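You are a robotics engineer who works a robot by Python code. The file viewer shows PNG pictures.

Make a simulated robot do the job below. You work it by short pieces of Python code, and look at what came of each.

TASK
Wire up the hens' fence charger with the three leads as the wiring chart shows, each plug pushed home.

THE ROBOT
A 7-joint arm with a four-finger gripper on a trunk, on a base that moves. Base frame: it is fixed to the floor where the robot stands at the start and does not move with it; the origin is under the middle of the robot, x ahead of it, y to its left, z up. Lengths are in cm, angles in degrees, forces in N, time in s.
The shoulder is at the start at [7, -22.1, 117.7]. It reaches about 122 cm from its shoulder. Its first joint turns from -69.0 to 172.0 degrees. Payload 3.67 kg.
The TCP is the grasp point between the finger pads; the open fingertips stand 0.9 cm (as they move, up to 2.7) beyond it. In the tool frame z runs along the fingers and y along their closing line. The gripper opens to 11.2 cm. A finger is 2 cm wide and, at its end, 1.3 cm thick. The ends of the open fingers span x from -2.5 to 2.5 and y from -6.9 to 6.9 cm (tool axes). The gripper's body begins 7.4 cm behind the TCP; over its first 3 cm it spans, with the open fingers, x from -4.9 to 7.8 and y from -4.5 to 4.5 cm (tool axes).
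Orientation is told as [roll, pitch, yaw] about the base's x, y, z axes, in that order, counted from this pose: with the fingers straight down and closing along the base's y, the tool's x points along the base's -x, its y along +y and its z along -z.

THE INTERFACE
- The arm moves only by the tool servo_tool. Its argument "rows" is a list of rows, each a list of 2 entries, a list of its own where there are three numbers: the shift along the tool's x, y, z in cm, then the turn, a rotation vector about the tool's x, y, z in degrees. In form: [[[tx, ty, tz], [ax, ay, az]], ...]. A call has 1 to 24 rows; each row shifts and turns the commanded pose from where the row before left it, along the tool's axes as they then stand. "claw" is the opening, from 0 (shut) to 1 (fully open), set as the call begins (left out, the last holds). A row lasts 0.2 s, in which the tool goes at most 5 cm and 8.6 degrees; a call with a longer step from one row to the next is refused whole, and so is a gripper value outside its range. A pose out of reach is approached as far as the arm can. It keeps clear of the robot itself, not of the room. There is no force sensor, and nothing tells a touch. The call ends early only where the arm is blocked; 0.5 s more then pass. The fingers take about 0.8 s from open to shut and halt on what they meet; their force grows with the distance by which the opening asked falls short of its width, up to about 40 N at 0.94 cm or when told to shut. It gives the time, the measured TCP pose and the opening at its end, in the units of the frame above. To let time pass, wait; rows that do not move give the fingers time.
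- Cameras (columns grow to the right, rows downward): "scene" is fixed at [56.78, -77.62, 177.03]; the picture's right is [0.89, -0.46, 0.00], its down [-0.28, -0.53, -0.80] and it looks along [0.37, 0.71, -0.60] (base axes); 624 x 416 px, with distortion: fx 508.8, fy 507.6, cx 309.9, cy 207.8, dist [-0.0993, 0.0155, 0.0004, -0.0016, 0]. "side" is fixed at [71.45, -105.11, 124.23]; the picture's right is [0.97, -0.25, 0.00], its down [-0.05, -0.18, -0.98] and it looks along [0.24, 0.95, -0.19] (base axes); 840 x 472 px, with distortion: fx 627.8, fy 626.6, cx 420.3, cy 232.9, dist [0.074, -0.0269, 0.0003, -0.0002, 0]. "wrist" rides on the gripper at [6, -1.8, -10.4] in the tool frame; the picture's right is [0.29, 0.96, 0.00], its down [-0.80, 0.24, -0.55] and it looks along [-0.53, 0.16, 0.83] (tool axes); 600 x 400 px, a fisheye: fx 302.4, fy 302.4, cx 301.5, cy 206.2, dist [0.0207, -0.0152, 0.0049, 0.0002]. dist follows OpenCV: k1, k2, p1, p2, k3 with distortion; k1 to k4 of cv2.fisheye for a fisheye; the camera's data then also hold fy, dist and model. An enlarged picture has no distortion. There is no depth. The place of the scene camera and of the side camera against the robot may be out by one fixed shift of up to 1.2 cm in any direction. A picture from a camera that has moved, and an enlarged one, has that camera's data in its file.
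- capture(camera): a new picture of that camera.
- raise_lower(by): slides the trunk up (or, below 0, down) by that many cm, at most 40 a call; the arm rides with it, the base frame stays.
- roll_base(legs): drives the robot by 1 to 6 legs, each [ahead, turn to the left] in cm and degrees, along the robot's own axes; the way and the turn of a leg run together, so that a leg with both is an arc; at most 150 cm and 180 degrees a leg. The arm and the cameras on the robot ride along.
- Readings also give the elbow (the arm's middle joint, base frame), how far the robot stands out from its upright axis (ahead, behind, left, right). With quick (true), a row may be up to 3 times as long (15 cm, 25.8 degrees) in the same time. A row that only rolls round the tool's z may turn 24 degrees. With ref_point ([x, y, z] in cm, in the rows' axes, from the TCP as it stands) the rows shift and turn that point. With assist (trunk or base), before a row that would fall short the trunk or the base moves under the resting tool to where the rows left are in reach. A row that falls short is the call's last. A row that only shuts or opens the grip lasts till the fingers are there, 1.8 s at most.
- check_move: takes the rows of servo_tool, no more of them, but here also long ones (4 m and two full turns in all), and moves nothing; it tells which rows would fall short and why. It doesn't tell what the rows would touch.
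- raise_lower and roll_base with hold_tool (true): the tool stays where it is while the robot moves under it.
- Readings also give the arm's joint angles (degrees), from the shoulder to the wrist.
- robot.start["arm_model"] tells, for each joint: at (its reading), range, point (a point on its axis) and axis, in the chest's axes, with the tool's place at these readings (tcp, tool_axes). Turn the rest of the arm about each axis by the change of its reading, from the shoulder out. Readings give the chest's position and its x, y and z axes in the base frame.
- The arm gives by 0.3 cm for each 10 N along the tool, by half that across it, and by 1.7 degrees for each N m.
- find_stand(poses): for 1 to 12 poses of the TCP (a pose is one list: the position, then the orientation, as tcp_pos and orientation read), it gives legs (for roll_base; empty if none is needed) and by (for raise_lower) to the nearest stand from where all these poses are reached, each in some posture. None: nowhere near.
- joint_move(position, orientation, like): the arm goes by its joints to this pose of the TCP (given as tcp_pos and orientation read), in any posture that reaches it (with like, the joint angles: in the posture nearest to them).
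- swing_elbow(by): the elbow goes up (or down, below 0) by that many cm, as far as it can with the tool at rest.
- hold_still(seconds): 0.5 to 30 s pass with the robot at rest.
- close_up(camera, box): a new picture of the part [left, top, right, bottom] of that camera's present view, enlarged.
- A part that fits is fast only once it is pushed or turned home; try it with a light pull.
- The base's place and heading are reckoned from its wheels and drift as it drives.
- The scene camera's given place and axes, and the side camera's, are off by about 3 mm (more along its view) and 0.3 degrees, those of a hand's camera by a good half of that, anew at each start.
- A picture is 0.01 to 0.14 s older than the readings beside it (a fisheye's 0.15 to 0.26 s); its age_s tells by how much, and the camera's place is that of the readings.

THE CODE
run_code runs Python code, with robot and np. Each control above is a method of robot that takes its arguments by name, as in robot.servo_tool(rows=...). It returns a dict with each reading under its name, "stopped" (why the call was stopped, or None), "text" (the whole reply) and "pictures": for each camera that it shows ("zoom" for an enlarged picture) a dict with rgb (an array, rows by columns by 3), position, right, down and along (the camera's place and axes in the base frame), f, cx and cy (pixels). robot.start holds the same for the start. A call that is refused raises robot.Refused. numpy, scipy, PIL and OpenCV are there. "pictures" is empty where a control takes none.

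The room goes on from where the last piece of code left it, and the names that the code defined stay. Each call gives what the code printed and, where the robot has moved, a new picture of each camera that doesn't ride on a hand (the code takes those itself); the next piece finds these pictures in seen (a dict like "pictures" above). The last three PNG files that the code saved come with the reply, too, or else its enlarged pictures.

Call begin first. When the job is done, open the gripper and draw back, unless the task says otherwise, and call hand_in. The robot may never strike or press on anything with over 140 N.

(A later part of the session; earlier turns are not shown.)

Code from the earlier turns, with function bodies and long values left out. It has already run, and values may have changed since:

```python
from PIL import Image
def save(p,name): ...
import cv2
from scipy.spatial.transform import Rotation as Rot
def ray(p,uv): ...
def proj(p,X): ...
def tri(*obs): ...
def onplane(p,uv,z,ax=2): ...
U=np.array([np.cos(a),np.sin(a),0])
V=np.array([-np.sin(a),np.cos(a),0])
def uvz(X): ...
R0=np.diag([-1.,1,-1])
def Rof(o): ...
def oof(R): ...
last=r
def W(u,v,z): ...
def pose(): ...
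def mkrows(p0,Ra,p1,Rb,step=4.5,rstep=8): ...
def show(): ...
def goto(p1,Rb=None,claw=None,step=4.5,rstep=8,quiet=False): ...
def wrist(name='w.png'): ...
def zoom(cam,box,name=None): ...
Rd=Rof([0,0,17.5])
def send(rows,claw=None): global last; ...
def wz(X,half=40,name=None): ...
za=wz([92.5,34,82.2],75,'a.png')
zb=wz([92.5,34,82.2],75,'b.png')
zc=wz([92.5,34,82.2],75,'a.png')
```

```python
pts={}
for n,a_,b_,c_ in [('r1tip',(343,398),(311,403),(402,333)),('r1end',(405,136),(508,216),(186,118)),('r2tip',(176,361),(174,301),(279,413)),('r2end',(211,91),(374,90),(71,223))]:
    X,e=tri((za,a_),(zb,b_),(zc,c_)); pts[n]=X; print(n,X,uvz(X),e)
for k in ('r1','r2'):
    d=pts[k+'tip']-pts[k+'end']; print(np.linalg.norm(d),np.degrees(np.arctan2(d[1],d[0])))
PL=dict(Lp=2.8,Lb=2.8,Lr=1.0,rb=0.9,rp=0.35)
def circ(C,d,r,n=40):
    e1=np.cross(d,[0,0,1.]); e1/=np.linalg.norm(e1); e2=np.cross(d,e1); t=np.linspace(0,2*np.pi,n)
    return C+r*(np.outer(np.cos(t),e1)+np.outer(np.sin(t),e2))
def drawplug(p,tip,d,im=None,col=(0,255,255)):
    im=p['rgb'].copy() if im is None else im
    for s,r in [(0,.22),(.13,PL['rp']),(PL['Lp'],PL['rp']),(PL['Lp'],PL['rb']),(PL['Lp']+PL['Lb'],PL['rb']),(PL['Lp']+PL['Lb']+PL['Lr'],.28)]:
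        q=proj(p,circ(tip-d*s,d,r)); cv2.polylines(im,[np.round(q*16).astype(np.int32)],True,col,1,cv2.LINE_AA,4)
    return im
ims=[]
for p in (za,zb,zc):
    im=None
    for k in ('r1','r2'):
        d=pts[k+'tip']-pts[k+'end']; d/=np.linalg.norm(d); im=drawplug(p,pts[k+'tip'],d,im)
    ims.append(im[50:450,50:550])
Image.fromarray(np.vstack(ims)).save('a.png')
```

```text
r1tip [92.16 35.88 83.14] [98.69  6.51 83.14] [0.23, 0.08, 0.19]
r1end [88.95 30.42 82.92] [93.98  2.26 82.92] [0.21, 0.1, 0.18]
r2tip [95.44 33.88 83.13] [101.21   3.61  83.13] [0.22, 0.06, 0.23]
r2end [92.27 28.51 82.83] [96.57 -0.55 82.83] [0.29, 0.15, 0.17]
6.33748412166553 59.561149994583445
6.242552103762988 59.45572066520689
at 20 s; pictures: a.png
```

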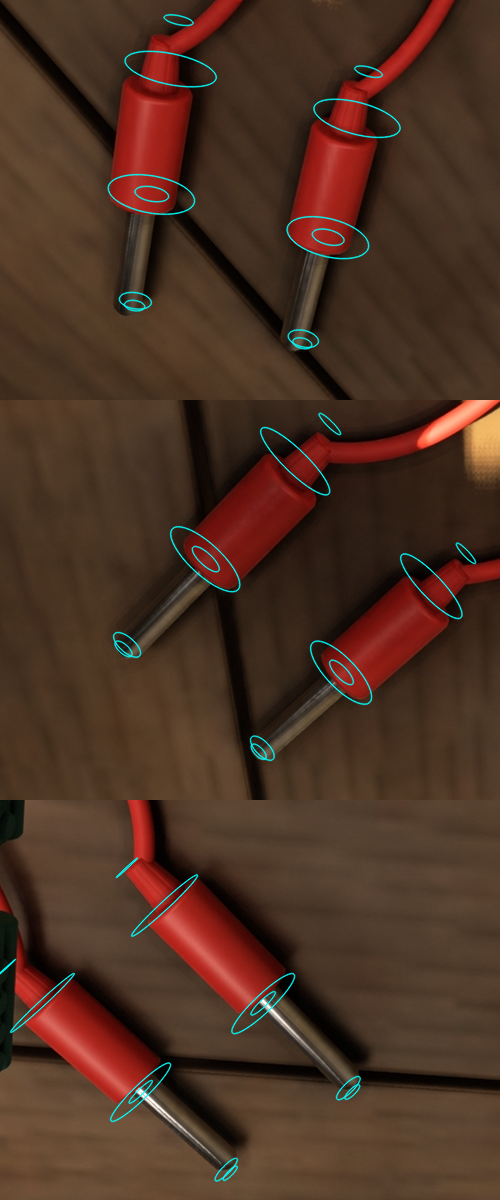

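```python
def still(t=0.5):
    global last
    last=robot.hold_still(seconds=t)
def tag(p):
    p['tp'],p['tR']=pose(); return p
def Rt(yaw,tilt=0,roll=0):
    return Rot.from_euler('z',yaw,degrees=True).as_matrix()@Rot.from_euler('y',-tilt,degrees=True).as_matrix()@Rot.from_euler('x',roll,degrees=True).as_matrix()@R0
views=[]
for (u,v,z,y,t,ro) in [(91,5,93,17.5,0,0),(90,-2,90,60,0,0),(92,8,92,-40,0,0),(95,6,96,-100,0,0),(94,2,97,-160,0,0),(92,0,100,-80,0,0),(90,-3,100,17.5,-20,0),(90,-5,92,17.5,15,0),(92,5,94,17.5,0,20),(92,-3,94,17.5,0,-20),(90,0,106,30,-10,0)]:
    ok=goto(W(u,v,z),Rt(y,t,ro))
    still(0.6)
    w=tag(wrist(None)); zz=tag(zoom('wrist',[170,20,430,290])); views.append((w,zz))
Image.fromarray(np.vstack([np.hstack([cv2.resize(views[min(i+4*j,len(views)-1)][1]['rgb'],(300,300)) for i in range(4)]) for j in range(3)])).save('a.png')
for w,zz in views: print(w['tR'].T@(w['position']-w['tp']), w['tR'].T@w['along'], w['age_s'])
```

```text
uvz [90.99  5.   92.92] ori [0.1, 0.1, 17.6] open 11.16 J [92.8, 25.6, 83.4, 111.1, 90.5, 84.0, -95.4] elb [ 82.93 -42.39 120.14] stop None
uvz [90.07 -2.05 90.05] ori [0.0, 0.1, 59.7] open 11.16 J [91.6, 33.2, 81.0, 116.0, 87.6, 82.2, -140.2] elb [ 79.7  -48.69 119.02] stop None
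uvz [91.88  7.85 91.96] ori [0.1, 0.0, -39.7] open 11.16 J [90.5, 22.2, 84.5, 107.8, 88.8, 84.8, -37.8] elb [ 83.84 -39.16 118.72] stop None
uvz [94.89  5.95 95.85] ori [0.3, 0.1, -100.0] open 11.16 J [94.0, 23.6, 85.9, 105.2, 92.6, 86.8, 18.2] elb [ 83.4  -40.61 120.55] stop None
uvz [94.12  2.08 97.07] ori [0.1, -0.1, -160.3] open 11.16 J [95.8, 28.0, 85.1, 108.7, 94.2, 86.5, 77.3] elb [ 81.82 -44.26 122.14] stop None
uvz [ 91.85   0.09 100.17] ori [0.1, 0.4, -79.8] open 11.16 J [95.3, 31.1, 89.0, 112.7, 94.8, 89.5, -1.9] elb [ 80.33 -46.7  122.41] stop None
uvz [90.06 -3.12 99.88] ori [-0.1, 20.4, 17.7] open 11.16 J [87.9, 32.2, 94.2, 106.0, 108.8, 99.4, -105.0] elb [ 80.14 -47.54 117.57] stop None
uvz [89.96 -4.94 92.04] ori [0.3, -15.1, 17.4] open 11.16 J [88.9, 38.5, 86.4, 125.2, 71.7, 85.8, -92.9] elb [ 77.   -52.63 116.25] stop None
uvz [92.11  4.93 94.13] ori [20.0, 0.0, 17.7] open 11.16 J [83.1, 33.7, 95.3, 113.8, 89.4, 74.0, -101.8] elb [ 79.33 -48.93 112.34] stop None
uvz [91.96 -2.94 93.9 ] ori [-19.7, 0.3, 17.3] open 11.16 J [97.2, 25.2, 79.0, 109.9, 91.4, 100.1, -96.9] elb [ 82.43 -42.09 122.49] stop None
uvz [ 90.01   0.14 106.07] ori [0.1, 9.8, 30.1] open 11.16 J [102.0, 29.3, 87.9, 108.7, 110.1, 94.3, -113.9] elb [ 80.54 -45.29 126.92] stop None
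[  6.15  -1.88 -10.61] [-0.53  0.16  0.83] 0.188
[  6.16  -1.74 -10.4 ] [-0.53  0.16  0.83] 0.184
[  6.02  -1.83 -10.55] [-0.53  0.16  0.83] 0.188
[  6.09  -1.88 -10.64] [-0.53  0.16  0.83] 0.204
[  5.79  -1.85 -10.37] [-0.53  0.16  0.83] 0.185
[  6.06  -1.82 -10.41] [-0.53  0.16  0.83] 0.184
[  6.06  -1.75 -10.42] [-0.53  0.16  0.83] 0.185
[  5.82  -1.81 -10.56] [-0.53  0.16  0.83] 0.179
[  6.12  -1.77 -10.41] [-0.53  0.16  0.83] 0.188
[  6.03  -1.96 -10.42] [-0.53  0.16  0.83] 0.183
[  6.09  -1.95 -10.34] [-0.53  0.16  0.83] 0.208
at 50 s; pictures: scene, side, a.png
```

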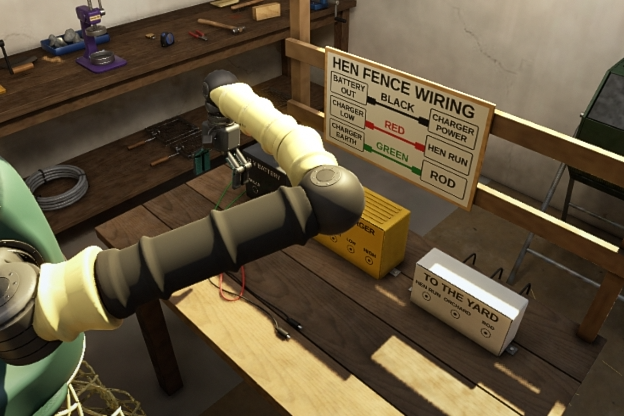

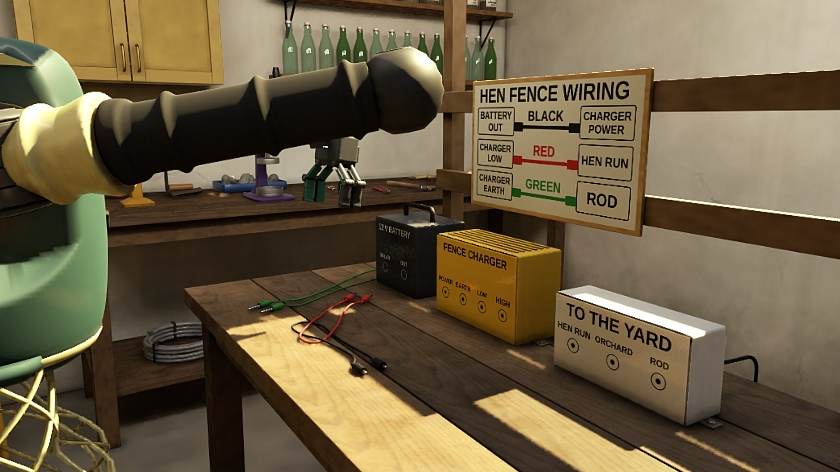

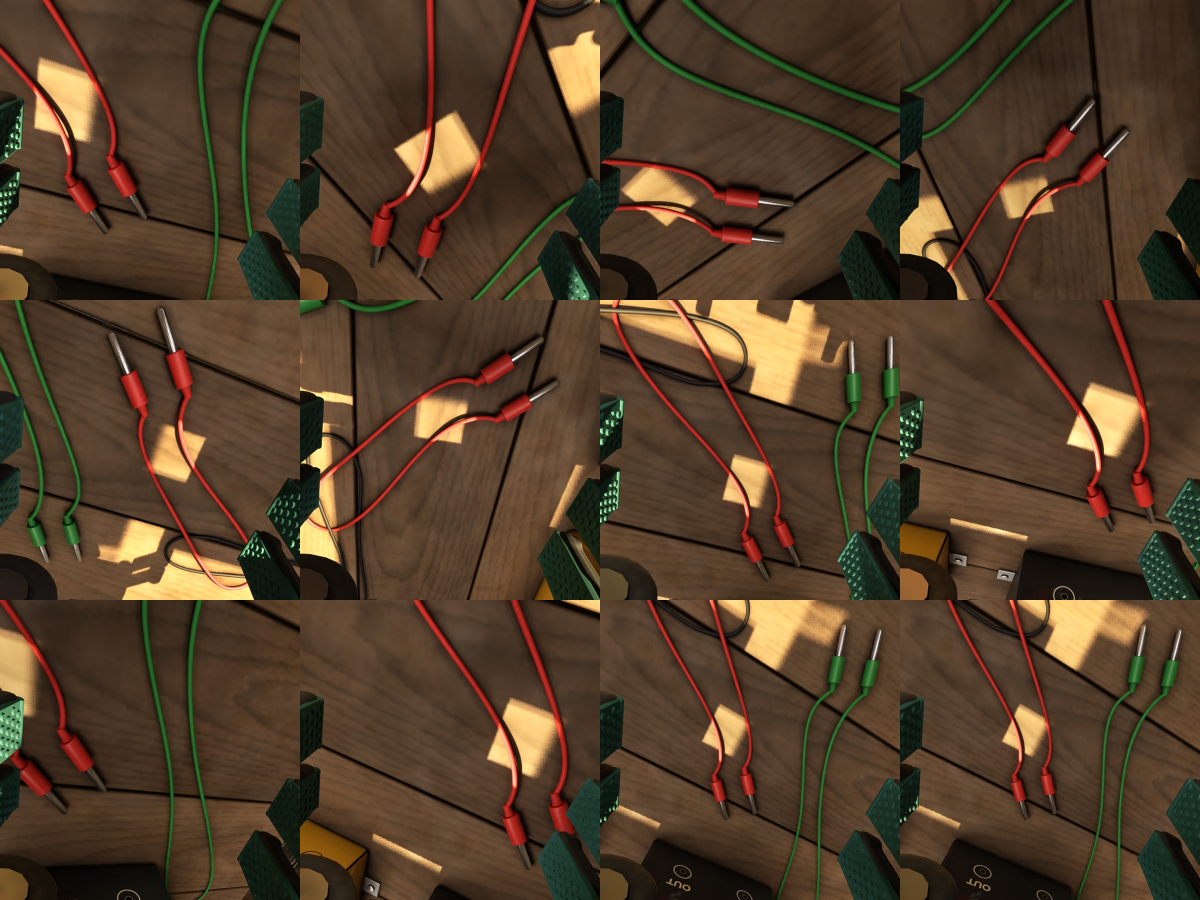

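```python
from scipy.optimize import least_squares
def camR(p): return np.stack([p['right'],p['down'],p['along']],1)
Mt=np.mean([w['tR'].T@(w['position']-w['tp']) for w,_ in views],0)
MR=Rot.from_matrix(np.array([w['tR'].T@camR(w) for w,_ in views])).mean().as_matrix()
print(Mt,MR)
print([np.round(Rot.from_matrix(MR.T@w['tR'].T@camR(w)).as_rotvec(degrees=True),2).tolist() for w,_ in views])
def fix(zz,w,Mt_,MR_,dp=np.zeros(3),dr=np.zeros(3)):
    q=dict(zz); tR=Rot.from_rotvec(dr).as_matrix()@w['tR']
    C=tR@MR_@camR(w).T@camR(zz)
    q['position']=w['tp']+dp+tR@Mt_; q['right'],q['down'],q['along']=C.T
    return q
def ortho(p,z,u0,u1,v0,v1,s=20):
    uu,vv=np.meshgrid(np.arange(u1,u0,-1/s),np.arange(v1,v0,-1/s),indexing='ij')
    X=uu[...,None]*U+vv[...,None]*V+np.array([0,0,z])
    q=proj(p,X.reshape(-1,3)).reshape(uu.shape+(2,)).astype(np.float32)
    return cv2.remap(p['rgb'],q[...,0],q[...,1],cv2.INTER_LINEAR),X,q
Z0=82.0
O=[ortho(fix(zz,w,Mt,MR),Z0,78,108,-12,20) for w,zz in views]
def hp(im):
    g=np.log(im.astype(np.float32).sum(2)+20); f=im.astype(np.float32)
    m=((f[...,0]>f[...,1]*1.1)&(f[...,0]<f[...,1]*1.75)&(f[...,0]>35)).astype(np.uint8)
    m=cv2.erode(cv2.morphologyEx(m,cv2.MORPH_CLOSE,np.ones((3,3))),np.ones((9,9)))
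    mf=m.astype(np.float32)
    h=cv2.GaussianBlur(g,(0,0),1.5)-cv2.GaussianBlur(g*mf,(0,0),6)/(cv2.GaussianBlur(mf,(0,0),6)+1e-4)
    return np.clip(h,-.06,.06)*mf,m
H=[hp(o[0]) for o in O]
Image.fromarray(np.hstack([np.vstack([O[i][0],np.repeat((H[i][0]*2000+128).astype(np.uint8)[...,None],3,2)]) for i in (0,4)])).save('a.png')
M=[]
hs=36;sr=18
for i in range(len(O)):
  for j in range(i+1,len(O)):
    for r_ in range(hs+sr,600-hs-sr,40):
      for c_ in range(hs+sr,640-hs-sr,40):
        if H[i][1][r_-hs:r_+hs,c_-hs:c_+hs].mean()<.85 or H[j][1][r_-hs:r_+hs,c_-hs:c_+hs].mean()<.85: continue
        T=H[i][0][r_-hs:r_+hs,c_-hs:c_+hs]; I=H[j][0][r_-hs-sr:r_+hs+sr,c_-hs-sr:c_+hs+sr]
        cc=cv2.matchTemplate(I,T,cv2.TM_CCOEFF_NORMED); _,mx,_,(x,y)=cv2.minMaxLoc(cc)
        if mx>.7 and 0<x<2*sr and 0<y<2*sr:
            cx_=2*mx-cc[y,x-1]-cc[y,x+1]; cy_=2*mx-cc[y-1,x]-cc[y+1,x]
            if min(cx_,cy_)<0.012: continue
            M.append((i,j,O[i][2][r_,c_],O[j][2][r_+y-sr,c_+x-sr]))
print(len(M),np.bincount([m[0] for m in M]+[m[1] for m in M]))
```

```text
[  6.03  -1.84 -10.47] [[ 0.29 -0.8  -0.53]
 [ 0.96  0.24  0.16]
 [ 0.   -0.55  0.83]]
[[0.04, -0.12, 0.04], [0.02, 0.04, -0.2], [-0.02, 0.01, 0.1], [-0.19, 0.01, -0.01], [0.01, -0.03, 0.03], [0.01, 0.0, 0.04], [0.03, 0.15, 0.19], [-0.0, 0.04, -0.13], [0.02, 0.09, 0.1], [0.1, -0.12, -0.14], [-0.01, -0.07, -0.02]]
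1049 [188 163 187 227 178 212 220 145 116 157 305]
at 50 s; pictures: a.png
```

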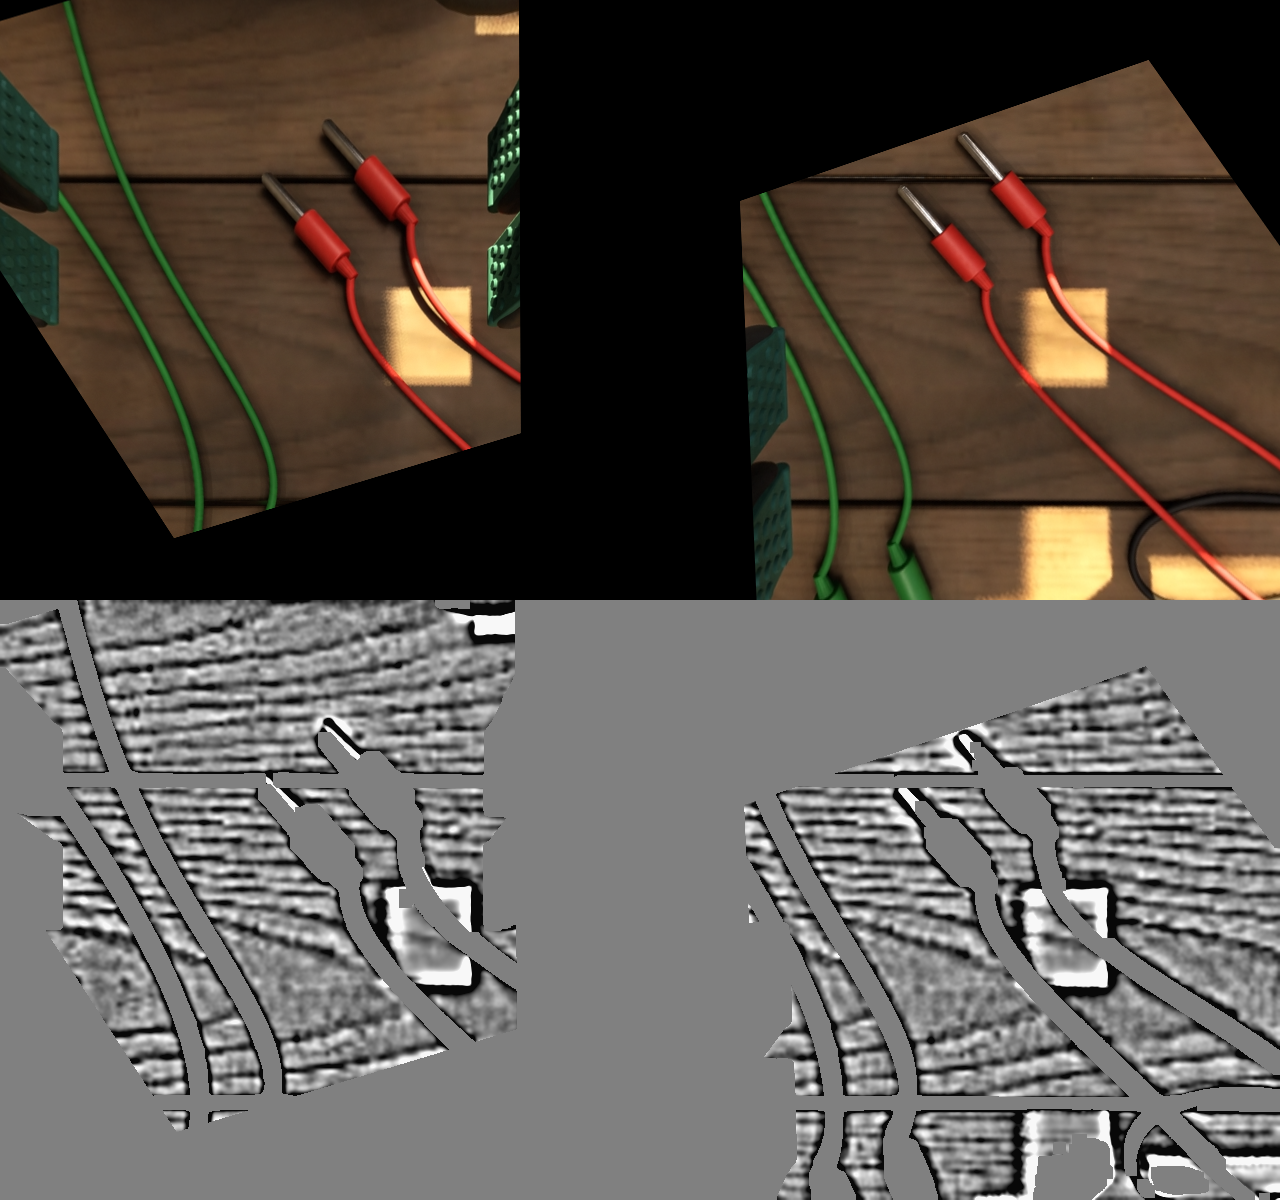

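```python
I_=np.array([m[0] for m in M]);J_=np.array([m[1] for m in M]);A_=np.array([m[2] for m in M],float);B_=np.array([m[3] for m in M],float)
def hit(cams,idx,uv,z):
    out=np.zeros((len(idx),3))
    for k,c in enumerate(cams):
        s=idx==k
        v=np.stack([(uv[s,0]-c['cx'])/c['f'],(uv[s,1]-c['cy'])/c['f'],np.ones(s.sum())],1)@camR(c).T
        out[s]=c['position']+v*((z-c['position'][2])/v[:,2])[:,None]
    return out
def unpack(x):
    mt=Mt+x[:3]; mr=Rot.from_rotvec(x[3:6],degrees=True).as_matrix()@MR
    return mt,mr,[fix(zz,w,mt,mr,x[7+6*k:10+6*k],np.radians(x[10+6*k:13+6*k])) for k,(w,zz) in enumerate(views)]
def res(x):
    mt,mr,cams=unpack(x); z=Z0+x[6]
    e=(hit(cams,I_,A_,z)-hit(cams,J_,B_,z))[:,:2].ravel()/0.05
    e=np.sign(e)*np.sqrt(2*np.log1p(e**2/2))*0.6
    pr=x[7:].reshape(-1,6)/[.04,.04,.04,.12,.12,.12]
    return np.r_[e,pr.ravel(),x[:3]/.17,x[3:6]/.2]
sol=least_squares(res,np.zeros(7+6*len(views)))
print(sol.x[:7]); print(sol.x[7:].reshape(-1,6)); print(np.sqrt(np.diag(np.linalg.inv(sol.jac.T@sol.jac)))[:7])
MT,MRR,cams=unpack(sol.x); ZT=Z0+sol.x[6]; print(MT,ZT)
print(np.median(np.abs((hit(cams,I_,A_,ZT)-hit(cams,J_,B_,ZT))[:,:2])))
```

```text
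[ 0.06  0.2   0.18  0.07  0.02  0.01 -0.19]
[[-0.01 -0.04  0.04 -0.03 -0.05 -0.12]
 [-0.06 -0.   -0.05 -0.09  0.01  0.12]
 [ 0.02  0.01  0.03 -0.04 -0.11 -0.12]
 [ 0.02  0.06  0.09  0.01 -0.12  0.01]
 [-0.07 -0.    0.    0.01  0.11  0.02]
 [ 0.04  0.01 -0.04  0.03 -0.09 -0.01]
 [ 0.01  0.01 -0.01  0.04 -0.01 -0.08]
 [ 0.03  0.01  0.02 -0.03 -0.04  0.07]
 [-0.   -0.01 -0.03 -0.02  0.05  0.04]
 [ 0.01 -0.03 -0.03 -0.1   0.06 -0.  ]
 [ 0.01 -0.02 -0.03 -0.11 -0.06  0.04]]
[0.04 0.03 0.07 0.06 0.06 0.12 0.09]
[  6.1   -1.64 -10.29] 81.81101303396058
0.014028663073617054
at 50 s; pictures: none, as the robot has not moved
```

```python
def wfull(name=None):
    w=tag(wrist(name)); return fix(w,w,MT,MRR)
def wbox(box,name=None):
    w=tag(wrist(None)); zz=tag(zoom('wrist',box,name)); return fix(zz,w,MT,MRR)
def wat(X,half=60,name=None):
    w=tag(wrist(None)); c=proj(fix(w,w,MT,MRR),X)[0]; c=np.clip(c,[half,half],[600-half,400-half])
    zz=tag(zoom('wrist',[c[0]-half,c[1]-half,c[0]+half,c[1]+half],name)); return fix(zz,w,MT,MRR)
def redmask(im):
    f=im.astype(float); return (f[...,0]>f[...,1]*2.2)&(f[...,0]>50)
# silhouette-based fit of red body
def sil(p,F,d,L,r,shape,ss=2):
    q=np.vstack([proj(p,circ(F,d,r)),proj(p,circ(F-d*L,d,r))]); return cv2.convexHull(q.astype(np.float32))
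ims=[]
tip=np.array([92.2,36.0,ZT+.8]); 
for k in (0,2,3,4):
    im,X,q=ortho(cams[k],ZT+.8,92,103,-3,8,s=50)
    im=im.copy()
    for t in range(0,550,50):
        im[t,::4]=255; im[::4,t]=255
    ims.append(im)
Image.fromarray(np.vstack([np.hstack(ims[:2]),np.hstack(ims[2:])])).save('a.png')
```

```text
at 50 s; pictures: a.png
```

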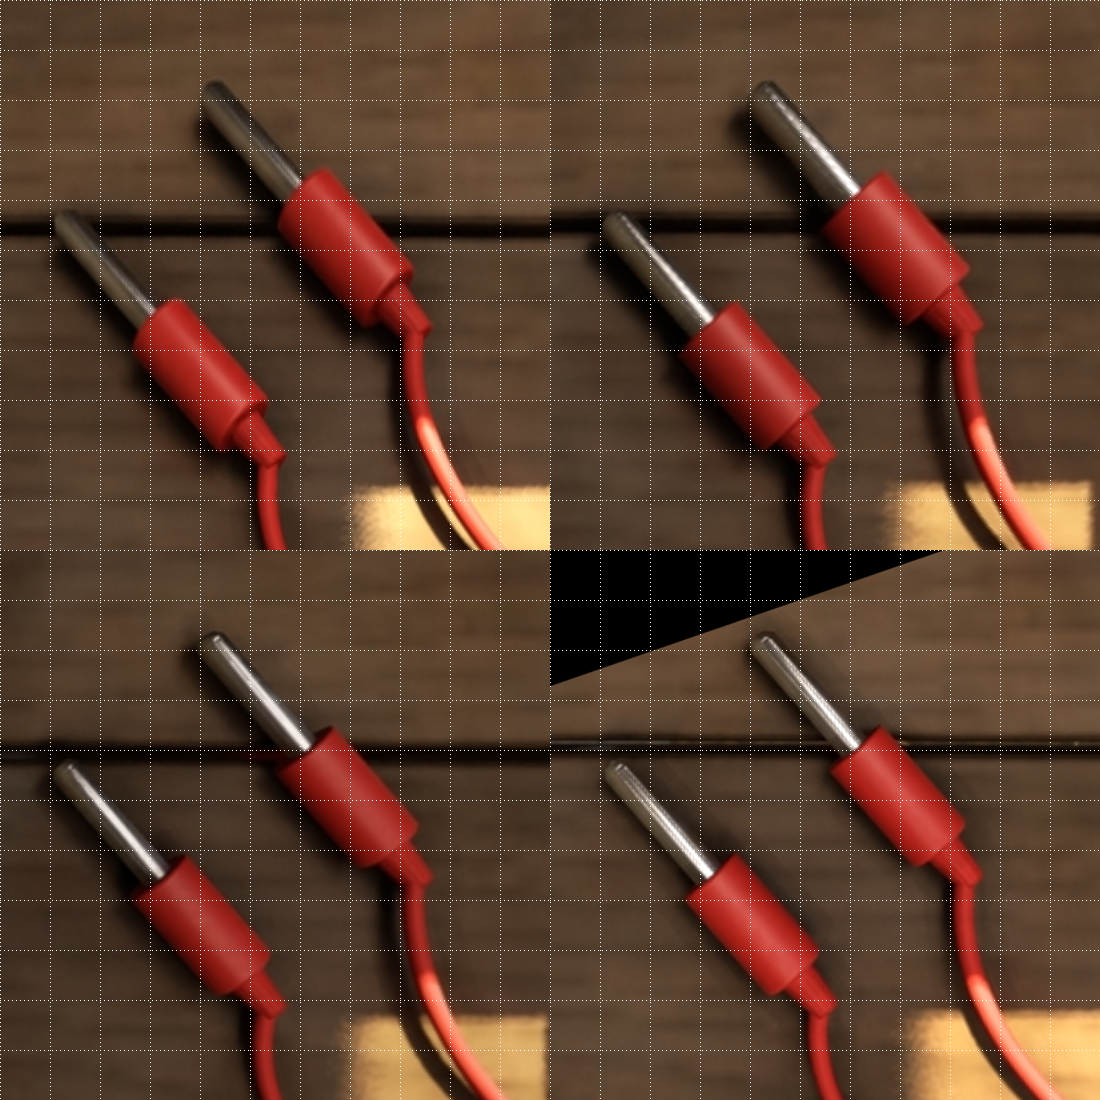

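```python
PL=dict(Lp=3.0,Lb=2.55,Lr=1.0,rb=0.7,rp=0.3)
def grip(cm,n=1):
    global last
    last=robot.servo_tool(rows=[[[0,0,0],[0,0,0]]]*n,claw=float(np.clip(cm/11.2,0,1)))
def toolcam(p):
    q=dict(p); q['position']=p['tR'].T@(p['position']-p['tp'])
    for k in ('right','down','along'): q[k]=p['tR'].T@p[k]
    return q
goto(W(90,-20,95),Rd)
ims=[];FZ={}
for o in (5,3,1.4,0):
    grip(o); still(); print(last['opening'])
    p=toolcam(wbox([210,80,390,260])); FZ[o]=p; im=p['rgb'].copy(); h=last['opening']/2
    for sy in (-1,1):
        for x0,x1 in ((.5,2.5),(-2.5,-.5)):
            q=proj(p,[[x0,sy*h,1.7],[x0,sy*h,2.7],[x1,sy*h,2.7],[x1,sy*h,1.7]]); cv2.polylines(im,[np.round(q*16).astype(np.int32)],False,(255,0,255),1,cv2.LINE_AA,4)
    ims.append(im)
Image.fromarray(np.vstack([np.hstack(ims[:2]),np.hstack(ims[2:])])).save('a.png')
```

```text
uvz [ 89.95 -20.27  94.97] ori [-0.2, -0.1, 17.7] open 11.16 J [96.9, 53.7, 81.7, 121.5, 91.9, 85.8, -113.5] elb [ 67.39 -62.59 120.8 ] stop None
5.02
2.99
1.39
0.0
at 57 s; pictures: scene, side, a.png
```

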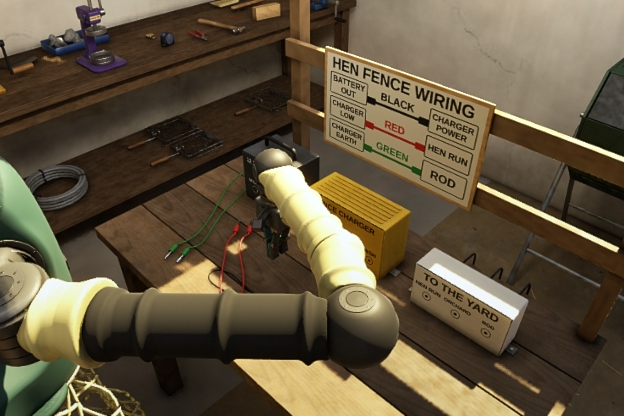

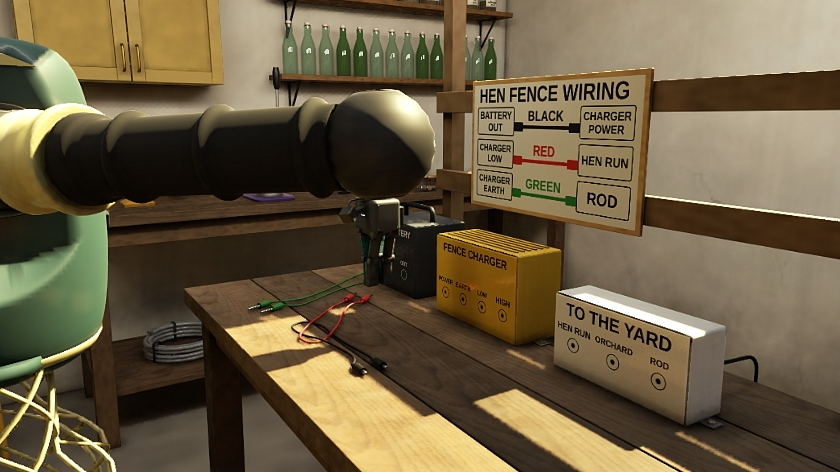

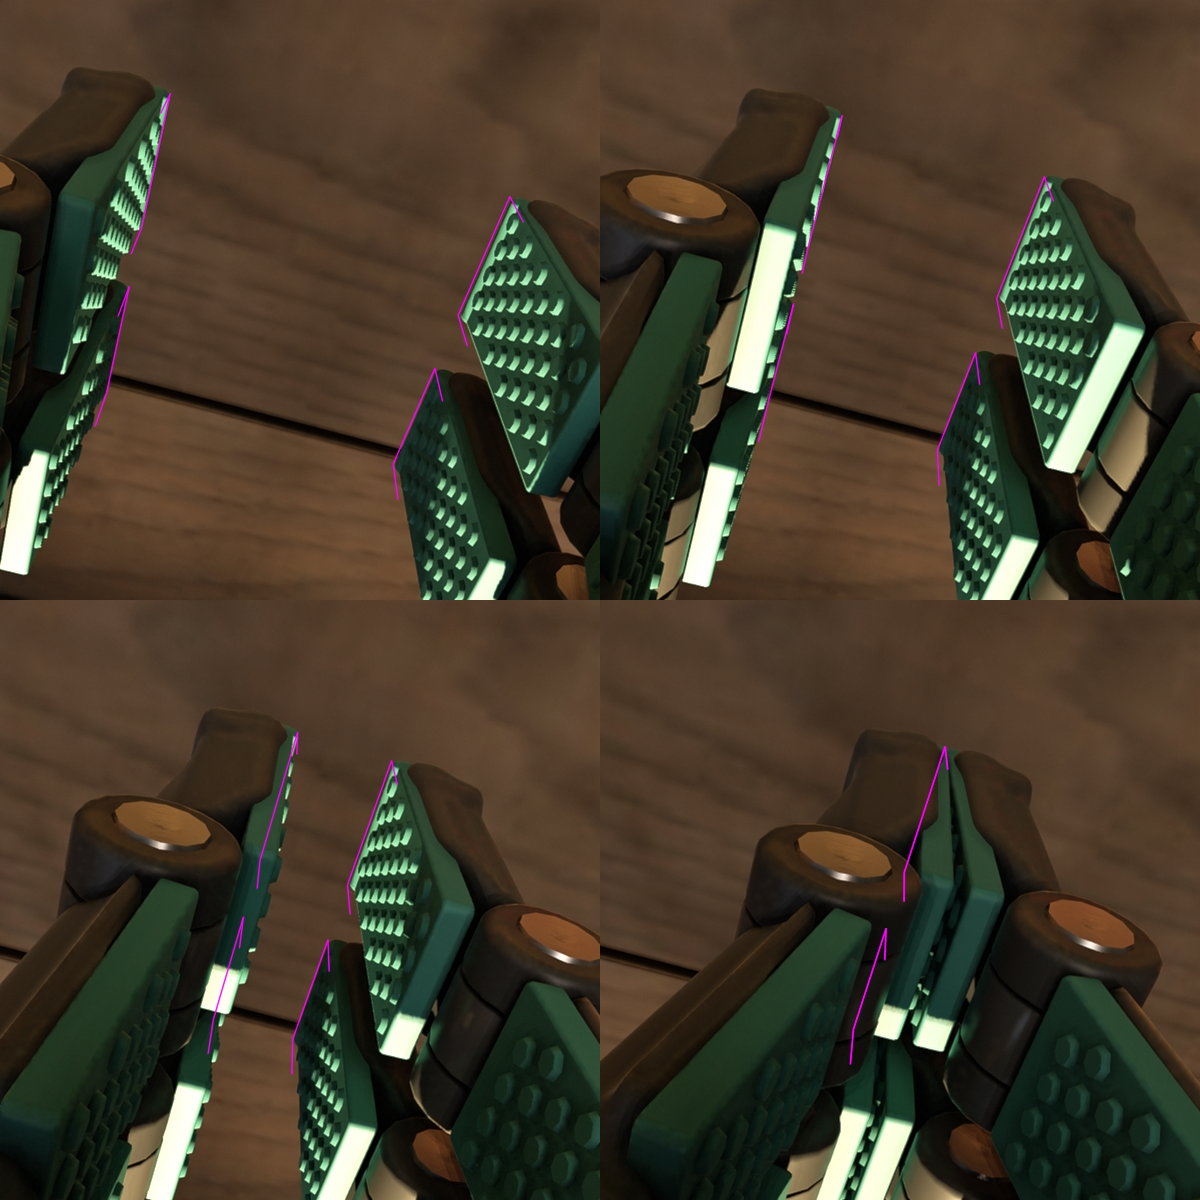

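```python
def rel(d,step=1.0,claw=None,quiet=True):
    p,R=pose(); return goto(p+W(*d),R,claw=claw,step=step,quiet=quiet)
grip(1.4)
goto(W(96,-20,86),Rd); goto(W(96,-20,85.0),Rd); 
z0=pose()[0][2]
for i in range(8):
    rel((0,0,-.1)); z=pose()[0][2]; print(round(z0-.1*(i+1),2),z,last['orientation'],last['opening'])
    if z-(z0-.1*(i+1))>.25: break
rel((0,0,5),step=3); show()
```

```text
uvz [ 95.91 -20.05  86.21] ori [-0.4, 0.1, 17.2] open 1.42 J [89.4, 49.1, 79.1, 111.7, 85.3, 80.1, -117.5] elb [ 70.83 -59.91 117.03] stop None
uvz [ 96.15 -20.1   84.89] ori [0.0, -0.2, 17.7] open 1.42 J [88.8, 49.1, 78.6, 111.5, 84.4, 78.8, -117.9] elb [ 70.83 -60.07 116.56] stop None
84.79 84.85 [0.0, -0.2, 17.7] 1.42
84.69 84.71 [0.0, -0.2, 17.7] 1.42
84.59 84.7 [0.0, -0.2, 17.7] 1.42
84.49 84.69 [0.0, -0.2, 17.7] 1.42
84.39 84.69 [0.0, -0.1, 17.7] 1.42
uvz [ 96.12 -20.03  89.33] ori [0.0, -0.2, 17.7] open 1.42 J [91.5, 49.7, 80.4, 112.5, 87.4, 81.7, -118.0] elb [ 70.54 -60.06 118.45] stop None
at 62 s; pictures: scene, side
```

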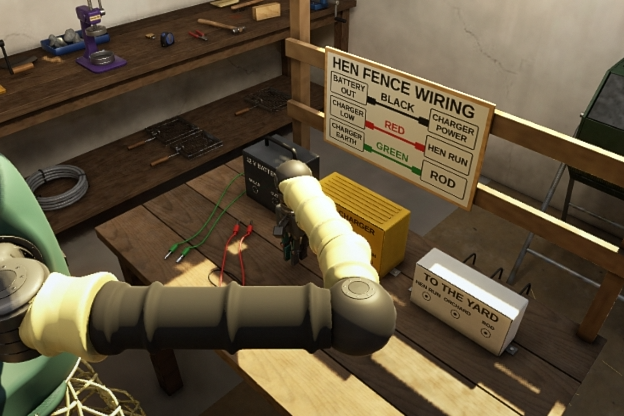

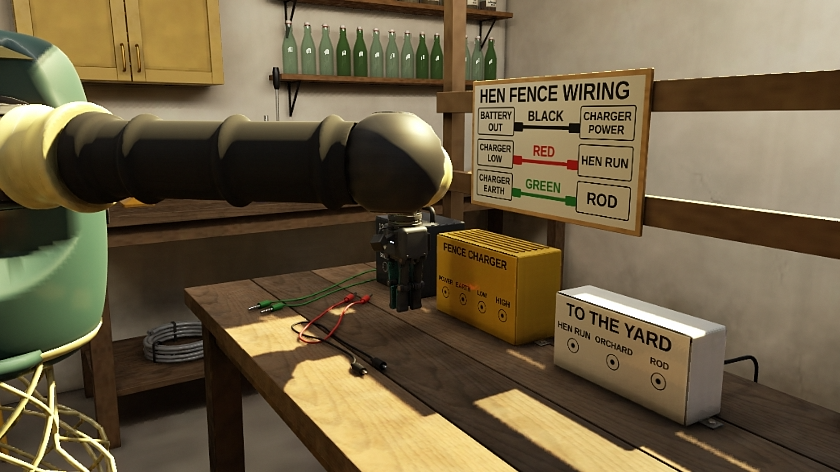

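```python
Cp,CR=pose()
def blend(al):
    global Cp,CR
    p,R=pose(); Cp=Cp+al*(p-Cp); CR=CR@Rot.from_rotvec(al*0.7*Rot.from_matrix(CR.T@R).as_rotvec()).as_matrix()
def go(p1,Rb=None,claw=None,step=4.0,rstep=7,al=0.3,quiet=False):
    global Cp,CR
    if Rb is None: Rb=CR
    p1=np.array(p1,float)
    ok=send(mkrows(Cp,CR,p1,Rb,step,rstep),None if claw is None else claw/11.2)
    if ok: Cp,CR=p1,Rb; blend(al)
    else: Cp,CR=pose()
    if not quiet: show()
    return ok
def path(wps,step=4.0,rstep=7,al=0.3):
    global Cp,CR
    rows=[];p,R=Cp,CR
    for p1,Rb in wps:
        rows+=mkrows(p,R,np.array(p1,float),Rb,step,rstep); p,R=np.array(p1,float),Rb
    ok=send(rows)
    if ok: Cp,CR=p,R; blend(al)
    else: Cp,CR=pose()
    show(); return ok
def rel(d,step=1.0,al=0.0,quiet=True): return go(Cp+W(*d),CR,step=step,al=al,quiet=quiet)
SK0=dict(out=3.2,power=-14.3,earth=-20.8,low=-27.2,hen=-51.5,rod=-67.9)
SV={k:[] for k in SK0}
go(W(97,-10,92),Rt(17.5,10),claw=11.2)
for v in (7,-2,-11,-17,-24,-31,-47,-55,-63,-70):
    ok=go(W(99,v,89),Rt(17.5,15)); still()
    if not ok: break
    for k,vs in SK0.items():
        if abs(vs-1-v)<8: SV[k].append(wat(W(110,vs-1,87),45))
print({k:len(x) for k,x in SV.items()})
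Image.fromarray(np.vstack([np.hstack([cv2.resize(SV[k][j]['rgb'],(220,220)) for k in SV]) for j in (0,-1)])).save('a.png')
```

```text
uvz [ 97.07 -10.11  92.11] ori [0.1, -9.8, 17.7] open 11.21 J [94.9, 40.9, 80.2, 115.0, 81.1, 79.8, -105.7] elb [ 76.27 -54.28 120.05] stop None
uvz [98.98  7.05 89.11] ori [-0.1, -15.1, 17.4] open 11.21 J [93.0, 22.1, 79.5, 106.1, 74.8, 78.9, -94.0] elb [ 83.79 -39.31 118.62] stop None
uvz [99.01 -1.83 88.98] ori [0.3, -15.2, 17.5] open 11.21 J [94.6, 31.9, 77.2, 111.7, 74.5, 76.2, -97.9] elb [ 80.37 -47.43 119.45] stop None
uvz [ 99.01 -10.91  88.92] ori [0.3, -15.1, 17.5] open 11.21 J [96.4, 41.3, 74.7, 115.0, 74.8, 73.7, -103.8] elb [ 75.53 -54.67 120.56] stop None
uvz [ 98.86 -17.04  88.98] ori [0.2, -14.9, 17.5] open 11.21 J [97.9, 47.4, 73.0, 116.3, 75.4, 72.2, -108.9] elb [ 71.83 -58.71 120.9 ] stop None
uvz [ 98.88 -24.06  89.14] ori [0.1, -14.9, 17.4] open 11.21 J [99.5, 54.2, 71.0, 116.6, 76.2, 70.5, -115.4] elb [ 67.3  -62.91 121.03] stop None
uvz [ 99.17 -31.19  88.98] ori [0.1, -14.9, 17.5] open 11.21 J [100.9, 60.5, 69.1, 115.5, 77.3, 68.8, -123.1] elb [ 62.26 -66.38 120.88] stop None
uvz [ 98.93 -46.89  88.96] ori [0.1, -15.0, 17.4] open 11.21 J [100.6, 72.5, 68.9, 109.3, 80.1, 66.7, -141.6] elb [ 53.01 -71.42 120.05] stop None
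uvz [ 98.94 -54.93  89.15] ori [0.1, -15.0, 17.4] open 11.21 J [101.9, 76.6, 67.8, 104.0, 83.0, 65.8, -151.7] elb [ 49.14 -72.26 119.46] stop None
uvz [ 98.85 -63.    89.  ] ori [0.1, -15.0, 17.4] open 11.21 J [100.4, 79.5, 69.8, 97.4, 85.9, 65.7, -161.7] elb [ 46.8  -72.84 118.96] stop None
uvz [ 99.   -69.83  89.24] ori [0.1, -15.0, 17.4] open 11.21 J [101.7, 80.4, 69.3, 91.8, 88.1, 66.2, -168.8] elb [ 45.93 -72.88 119.05] stop None
{'out': 2, 'power': 2, 'earth': 2, 'low': 2, 'hen': 2, 'rod': 2}
at 80 s; pictures: scene, side, a.png
```

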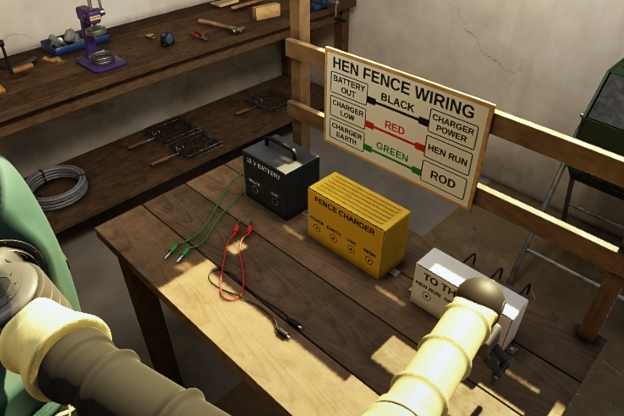

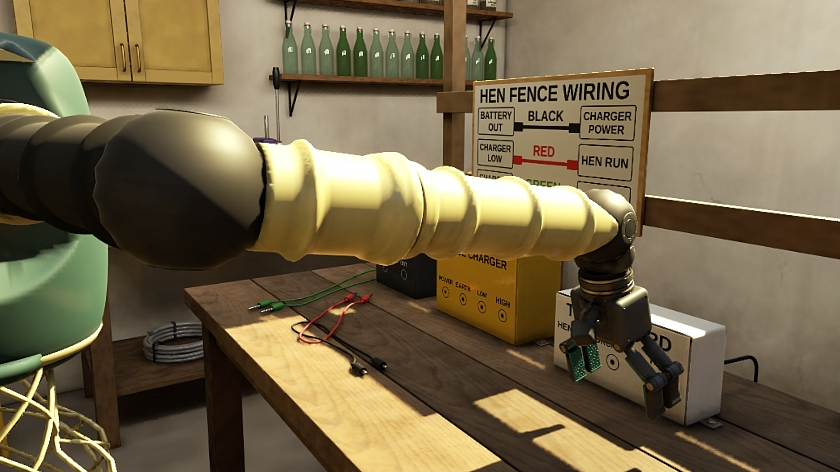

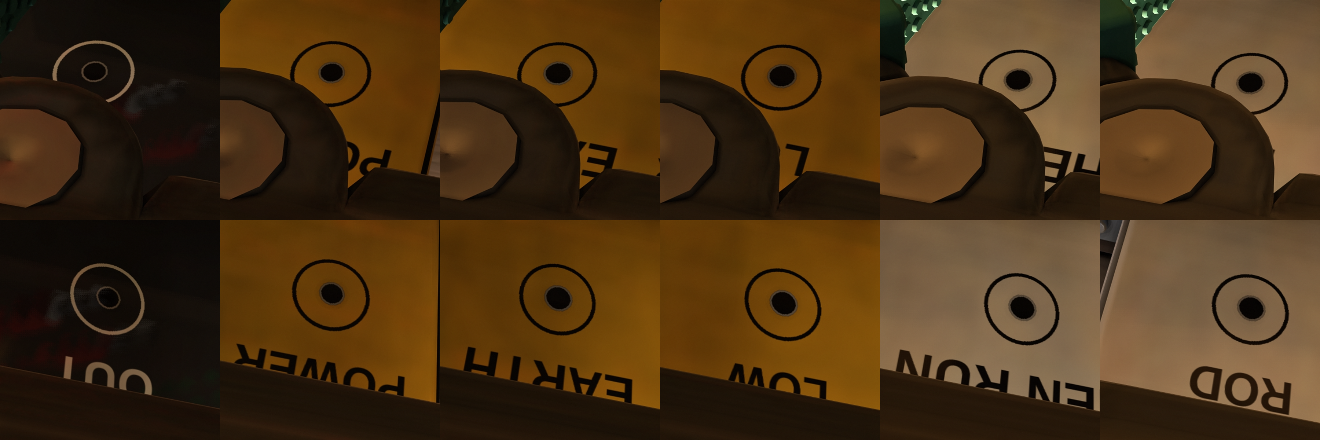

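```python
for k in list(SK0)[::-1]:
    ok=go(W(90,SK0[k]+1,88.5),Rt(17.5,30),quiet=True); still()
    SV[k].append(wat(W(110,SK0[k]-1,86.4),40))
go(W(92,0,95),Rd)
def faceimg(p,u,v,z,half=2.0,s=75):
    zz,vv=np.meshgrid(np.arange(z+half,z-half,-1/s),np.arange(v+half,v-half,-1/s),indexing='ij')
    X=u*U+vv[...,None]*V+zz[...,None]*np.array([0,0,1.])
    q=proj(p,X.reshape(-1,3)).reshape(zz.shape+(2,)).astype(np.float32)
    return cv2.remap(p['rgb'],q[...,0],q[...,1],cv2.INTER_LINEAR),X
def ringfit(p,u,v,z,bright=False,half=2.6):
    im,X=faceimg(p,u,v,z,half); g=im.astype(np.float32).sum(2); g=np.log(g+15)
    g=g-cv2.GaussianBlur(g,(0,0),8); g=np.clip(g if bright else -g,-.1,.4)
    best=None
    for r in np.arange(70,105,1.0):
        yy,xx=np.mgrid[-112:113,-112:113]; d=np.hypot(xx,yy)
        T=(np.exp(-((d-r)/3)**2)-0.5*np.exp(-((d-r)/6)**2)).astype(np.float32)
        cc=cv2.matchTemplate(g,T,cv2.TM_CCORR)/r; _,mx,_,(x,y)=cv2.minMaxLoc(cc)
        if best is None or mx>best[0]: best=(mx,r,x+112,y+112)
    return X[best[3],best[2]],best[1]/75,best[0]
SK={}
for k in SK0:
    u,v,z=109.5,SK0[k]-1.2,87.0
    for it in range(2):
        f=[ringfit(p,u,v,z,k=='out') for p in SV[k]]
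        X,e=tri(*[(p,proj(p,x[0])[0]) for p,x in zip(SV[k],f)]); u,v,z=uvz(X)
    SK[k]=uvz(X); print(k,uvz(X),e,[round(x[1],2) for x in f])
Image.fromarray(np.vstack([np.hstack([faceimg(SV[k][j],*SK[k],1.4)[0] for k in SV]) for j in range(3)])).save('a.png')
```

```text
uvz [91.77  0.01 95.04] ori [0.1, 0.4, 17.6] open 11.21 J [97.7, 30.6, 81.3, 112.7, 94.5, 83.1, -99.5] elb [ 80.68 -46.24 122.57] stop None
out [108.07   1.54  87.12] [0.06, 0.05, 0.07] [np.float64(1.12), np.float64(1.12), np.float64(1.13)]
power [108.44 -15.7   86.87] [0.07, 0.04, 0.06] [np.float64(1.15), np.float64(1.15), np.float64(1.15)]
earth [108.47 -21.91  86.88] [0.07, 0.09, 0.11] [np.float64(1.15), np.float64(1.15), np.float64(1.15)]
low [108.45 -28.21  86.97] [0.07, 0.05, 0.03] [np.float64(1.16), np.float64(1.15), np.float64(1.15)]
hen [108.49 -51.94  86.93] [0.06, 0.1, 0.07] [np.float64(1.15), np.float64(1.15), np.float64(1.15)]
rod [108.71 -68.01  86.86] [0.11, 0.06, 0.06] [np.float64(1.17), np.float64(1.16), np.float64(1.16)]
at 93 s; pictures: scene, side, a.png
```

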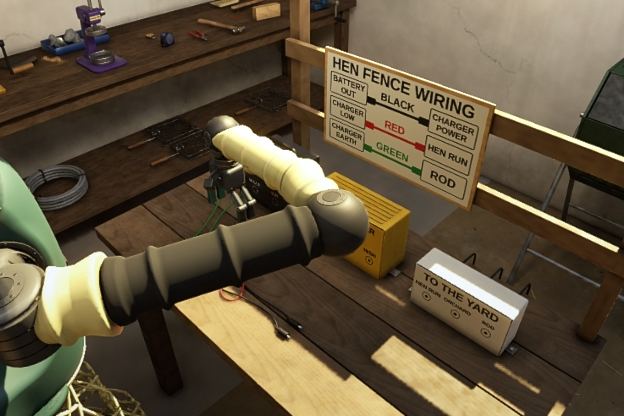

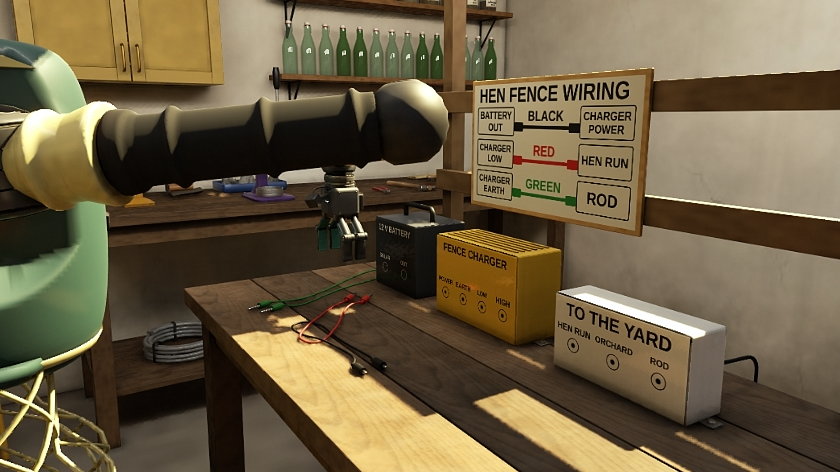

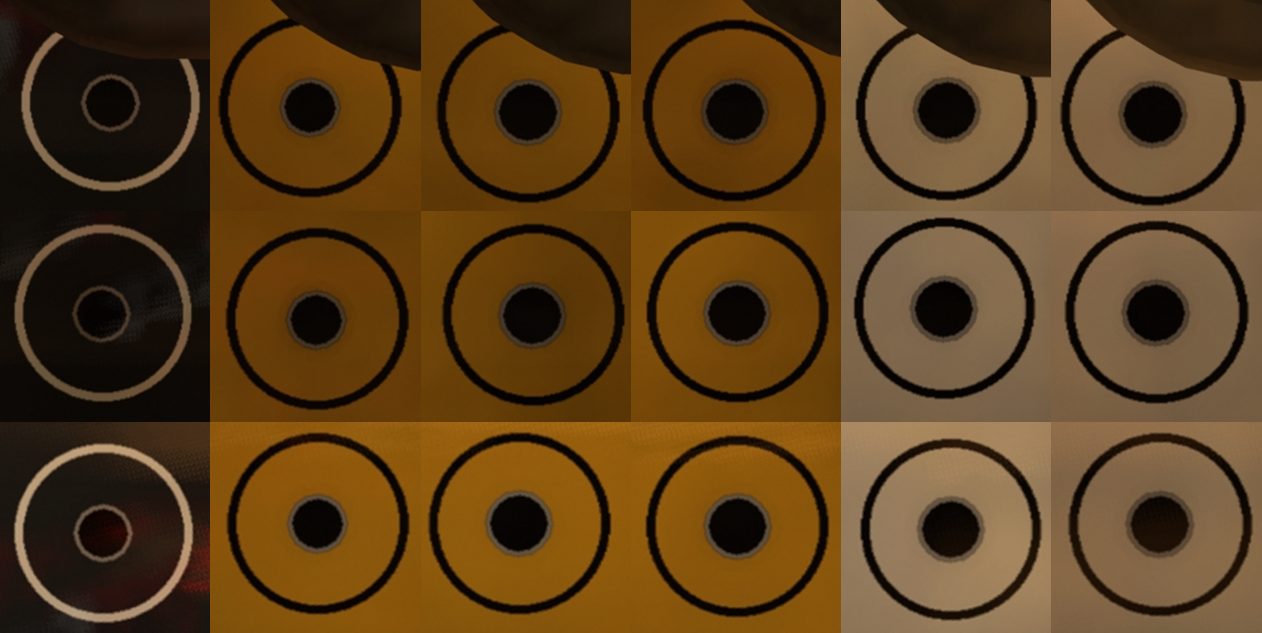

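```python
ZTc=81.93; ZP=82.58
def pickpose(tip_uv,ang,xf=-3.4,tilt=0,gap=0.25,yoff=0):
    yaw=17.5+ang; d=np.array([np.cos(np.radians(yaw)),np.sin(np.radians(yaw)),0]); R=Rt(yaw,tilt); th=np.radians(tilt)
    F=W(tip_uv[0],tip_uv[1],ZP)-PL['Lp']*d
    z=ZTc+gap+2.75*np.cos(th)+2.5*abs(np.sin(th))
    zf=(ZP-z-R[2,0]*xf)/R[2,2]
    return F-R@np.array([xf,-yoff,zf]),R
def top(p,uc,vc,half=6,s=50,P=None,R=None,op=3.2,z=None,name='a.png'):
    im,X,q=ortho(p,ZP if z is None else z,uc-half,uc+half,vc-half,vc+half,s); im=im.copy()
    im=(255*(im/255.)**.7).astype(np.uint8)
    def px(X): a=uvz(X); return np.array([(vc+half-a[1])*s,(uc+half-a[0])*s])
    if P is not None:
        for sy in (-1,1):
            for x0,x1 in ((.5,2.5),(-2.5,-.5)):
                q=np.array([px(P+R@np.array([x,sy*(op/2+t),2.75])) for x,t in ((x0,0),(x1,0),(x1,1.3),(x0,1.3))])
                cv2.polylines(im,[np.round(q*16).astype(np.int32)],True,(255,0,255),1,cv2.LINE_AA,4)
    for t in range(0,im.shape[0],s*2): im[t,::6]=255; im[::6,t]=255
    if name: Image.fromarray(im).save(name)
    return im
P,R=pickpose((98.72,6.76),41.3,yoff=.5)
go(P+[0,0,8],R,claw=7); go(P+[0,0,4],R); still()
p=wbox([190,70,400,280],'b.png'); top(p,95,3.5,P=P,R=R)
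```

```text
uvz [93.65  2.9  92.86] ori [0.0, 0.1, 59.0] open 6.98 J [96.3, 26.8, 80.4, 108.7, 93.3, 81.9, -141.1] elb [ 82.12 -43.35 121.54] stop None
uvz [93.56  2.93 88.97] ori [0.0, 0.2, 58.9] open 6.98 J [94.2, 26.4, 78.3, 108.4, 90.7, 79.6, -140.7] elb [ 82.3  -43.37 119.99] stop None
at 96 s; pictures: scene, side, b.png, a.png
```

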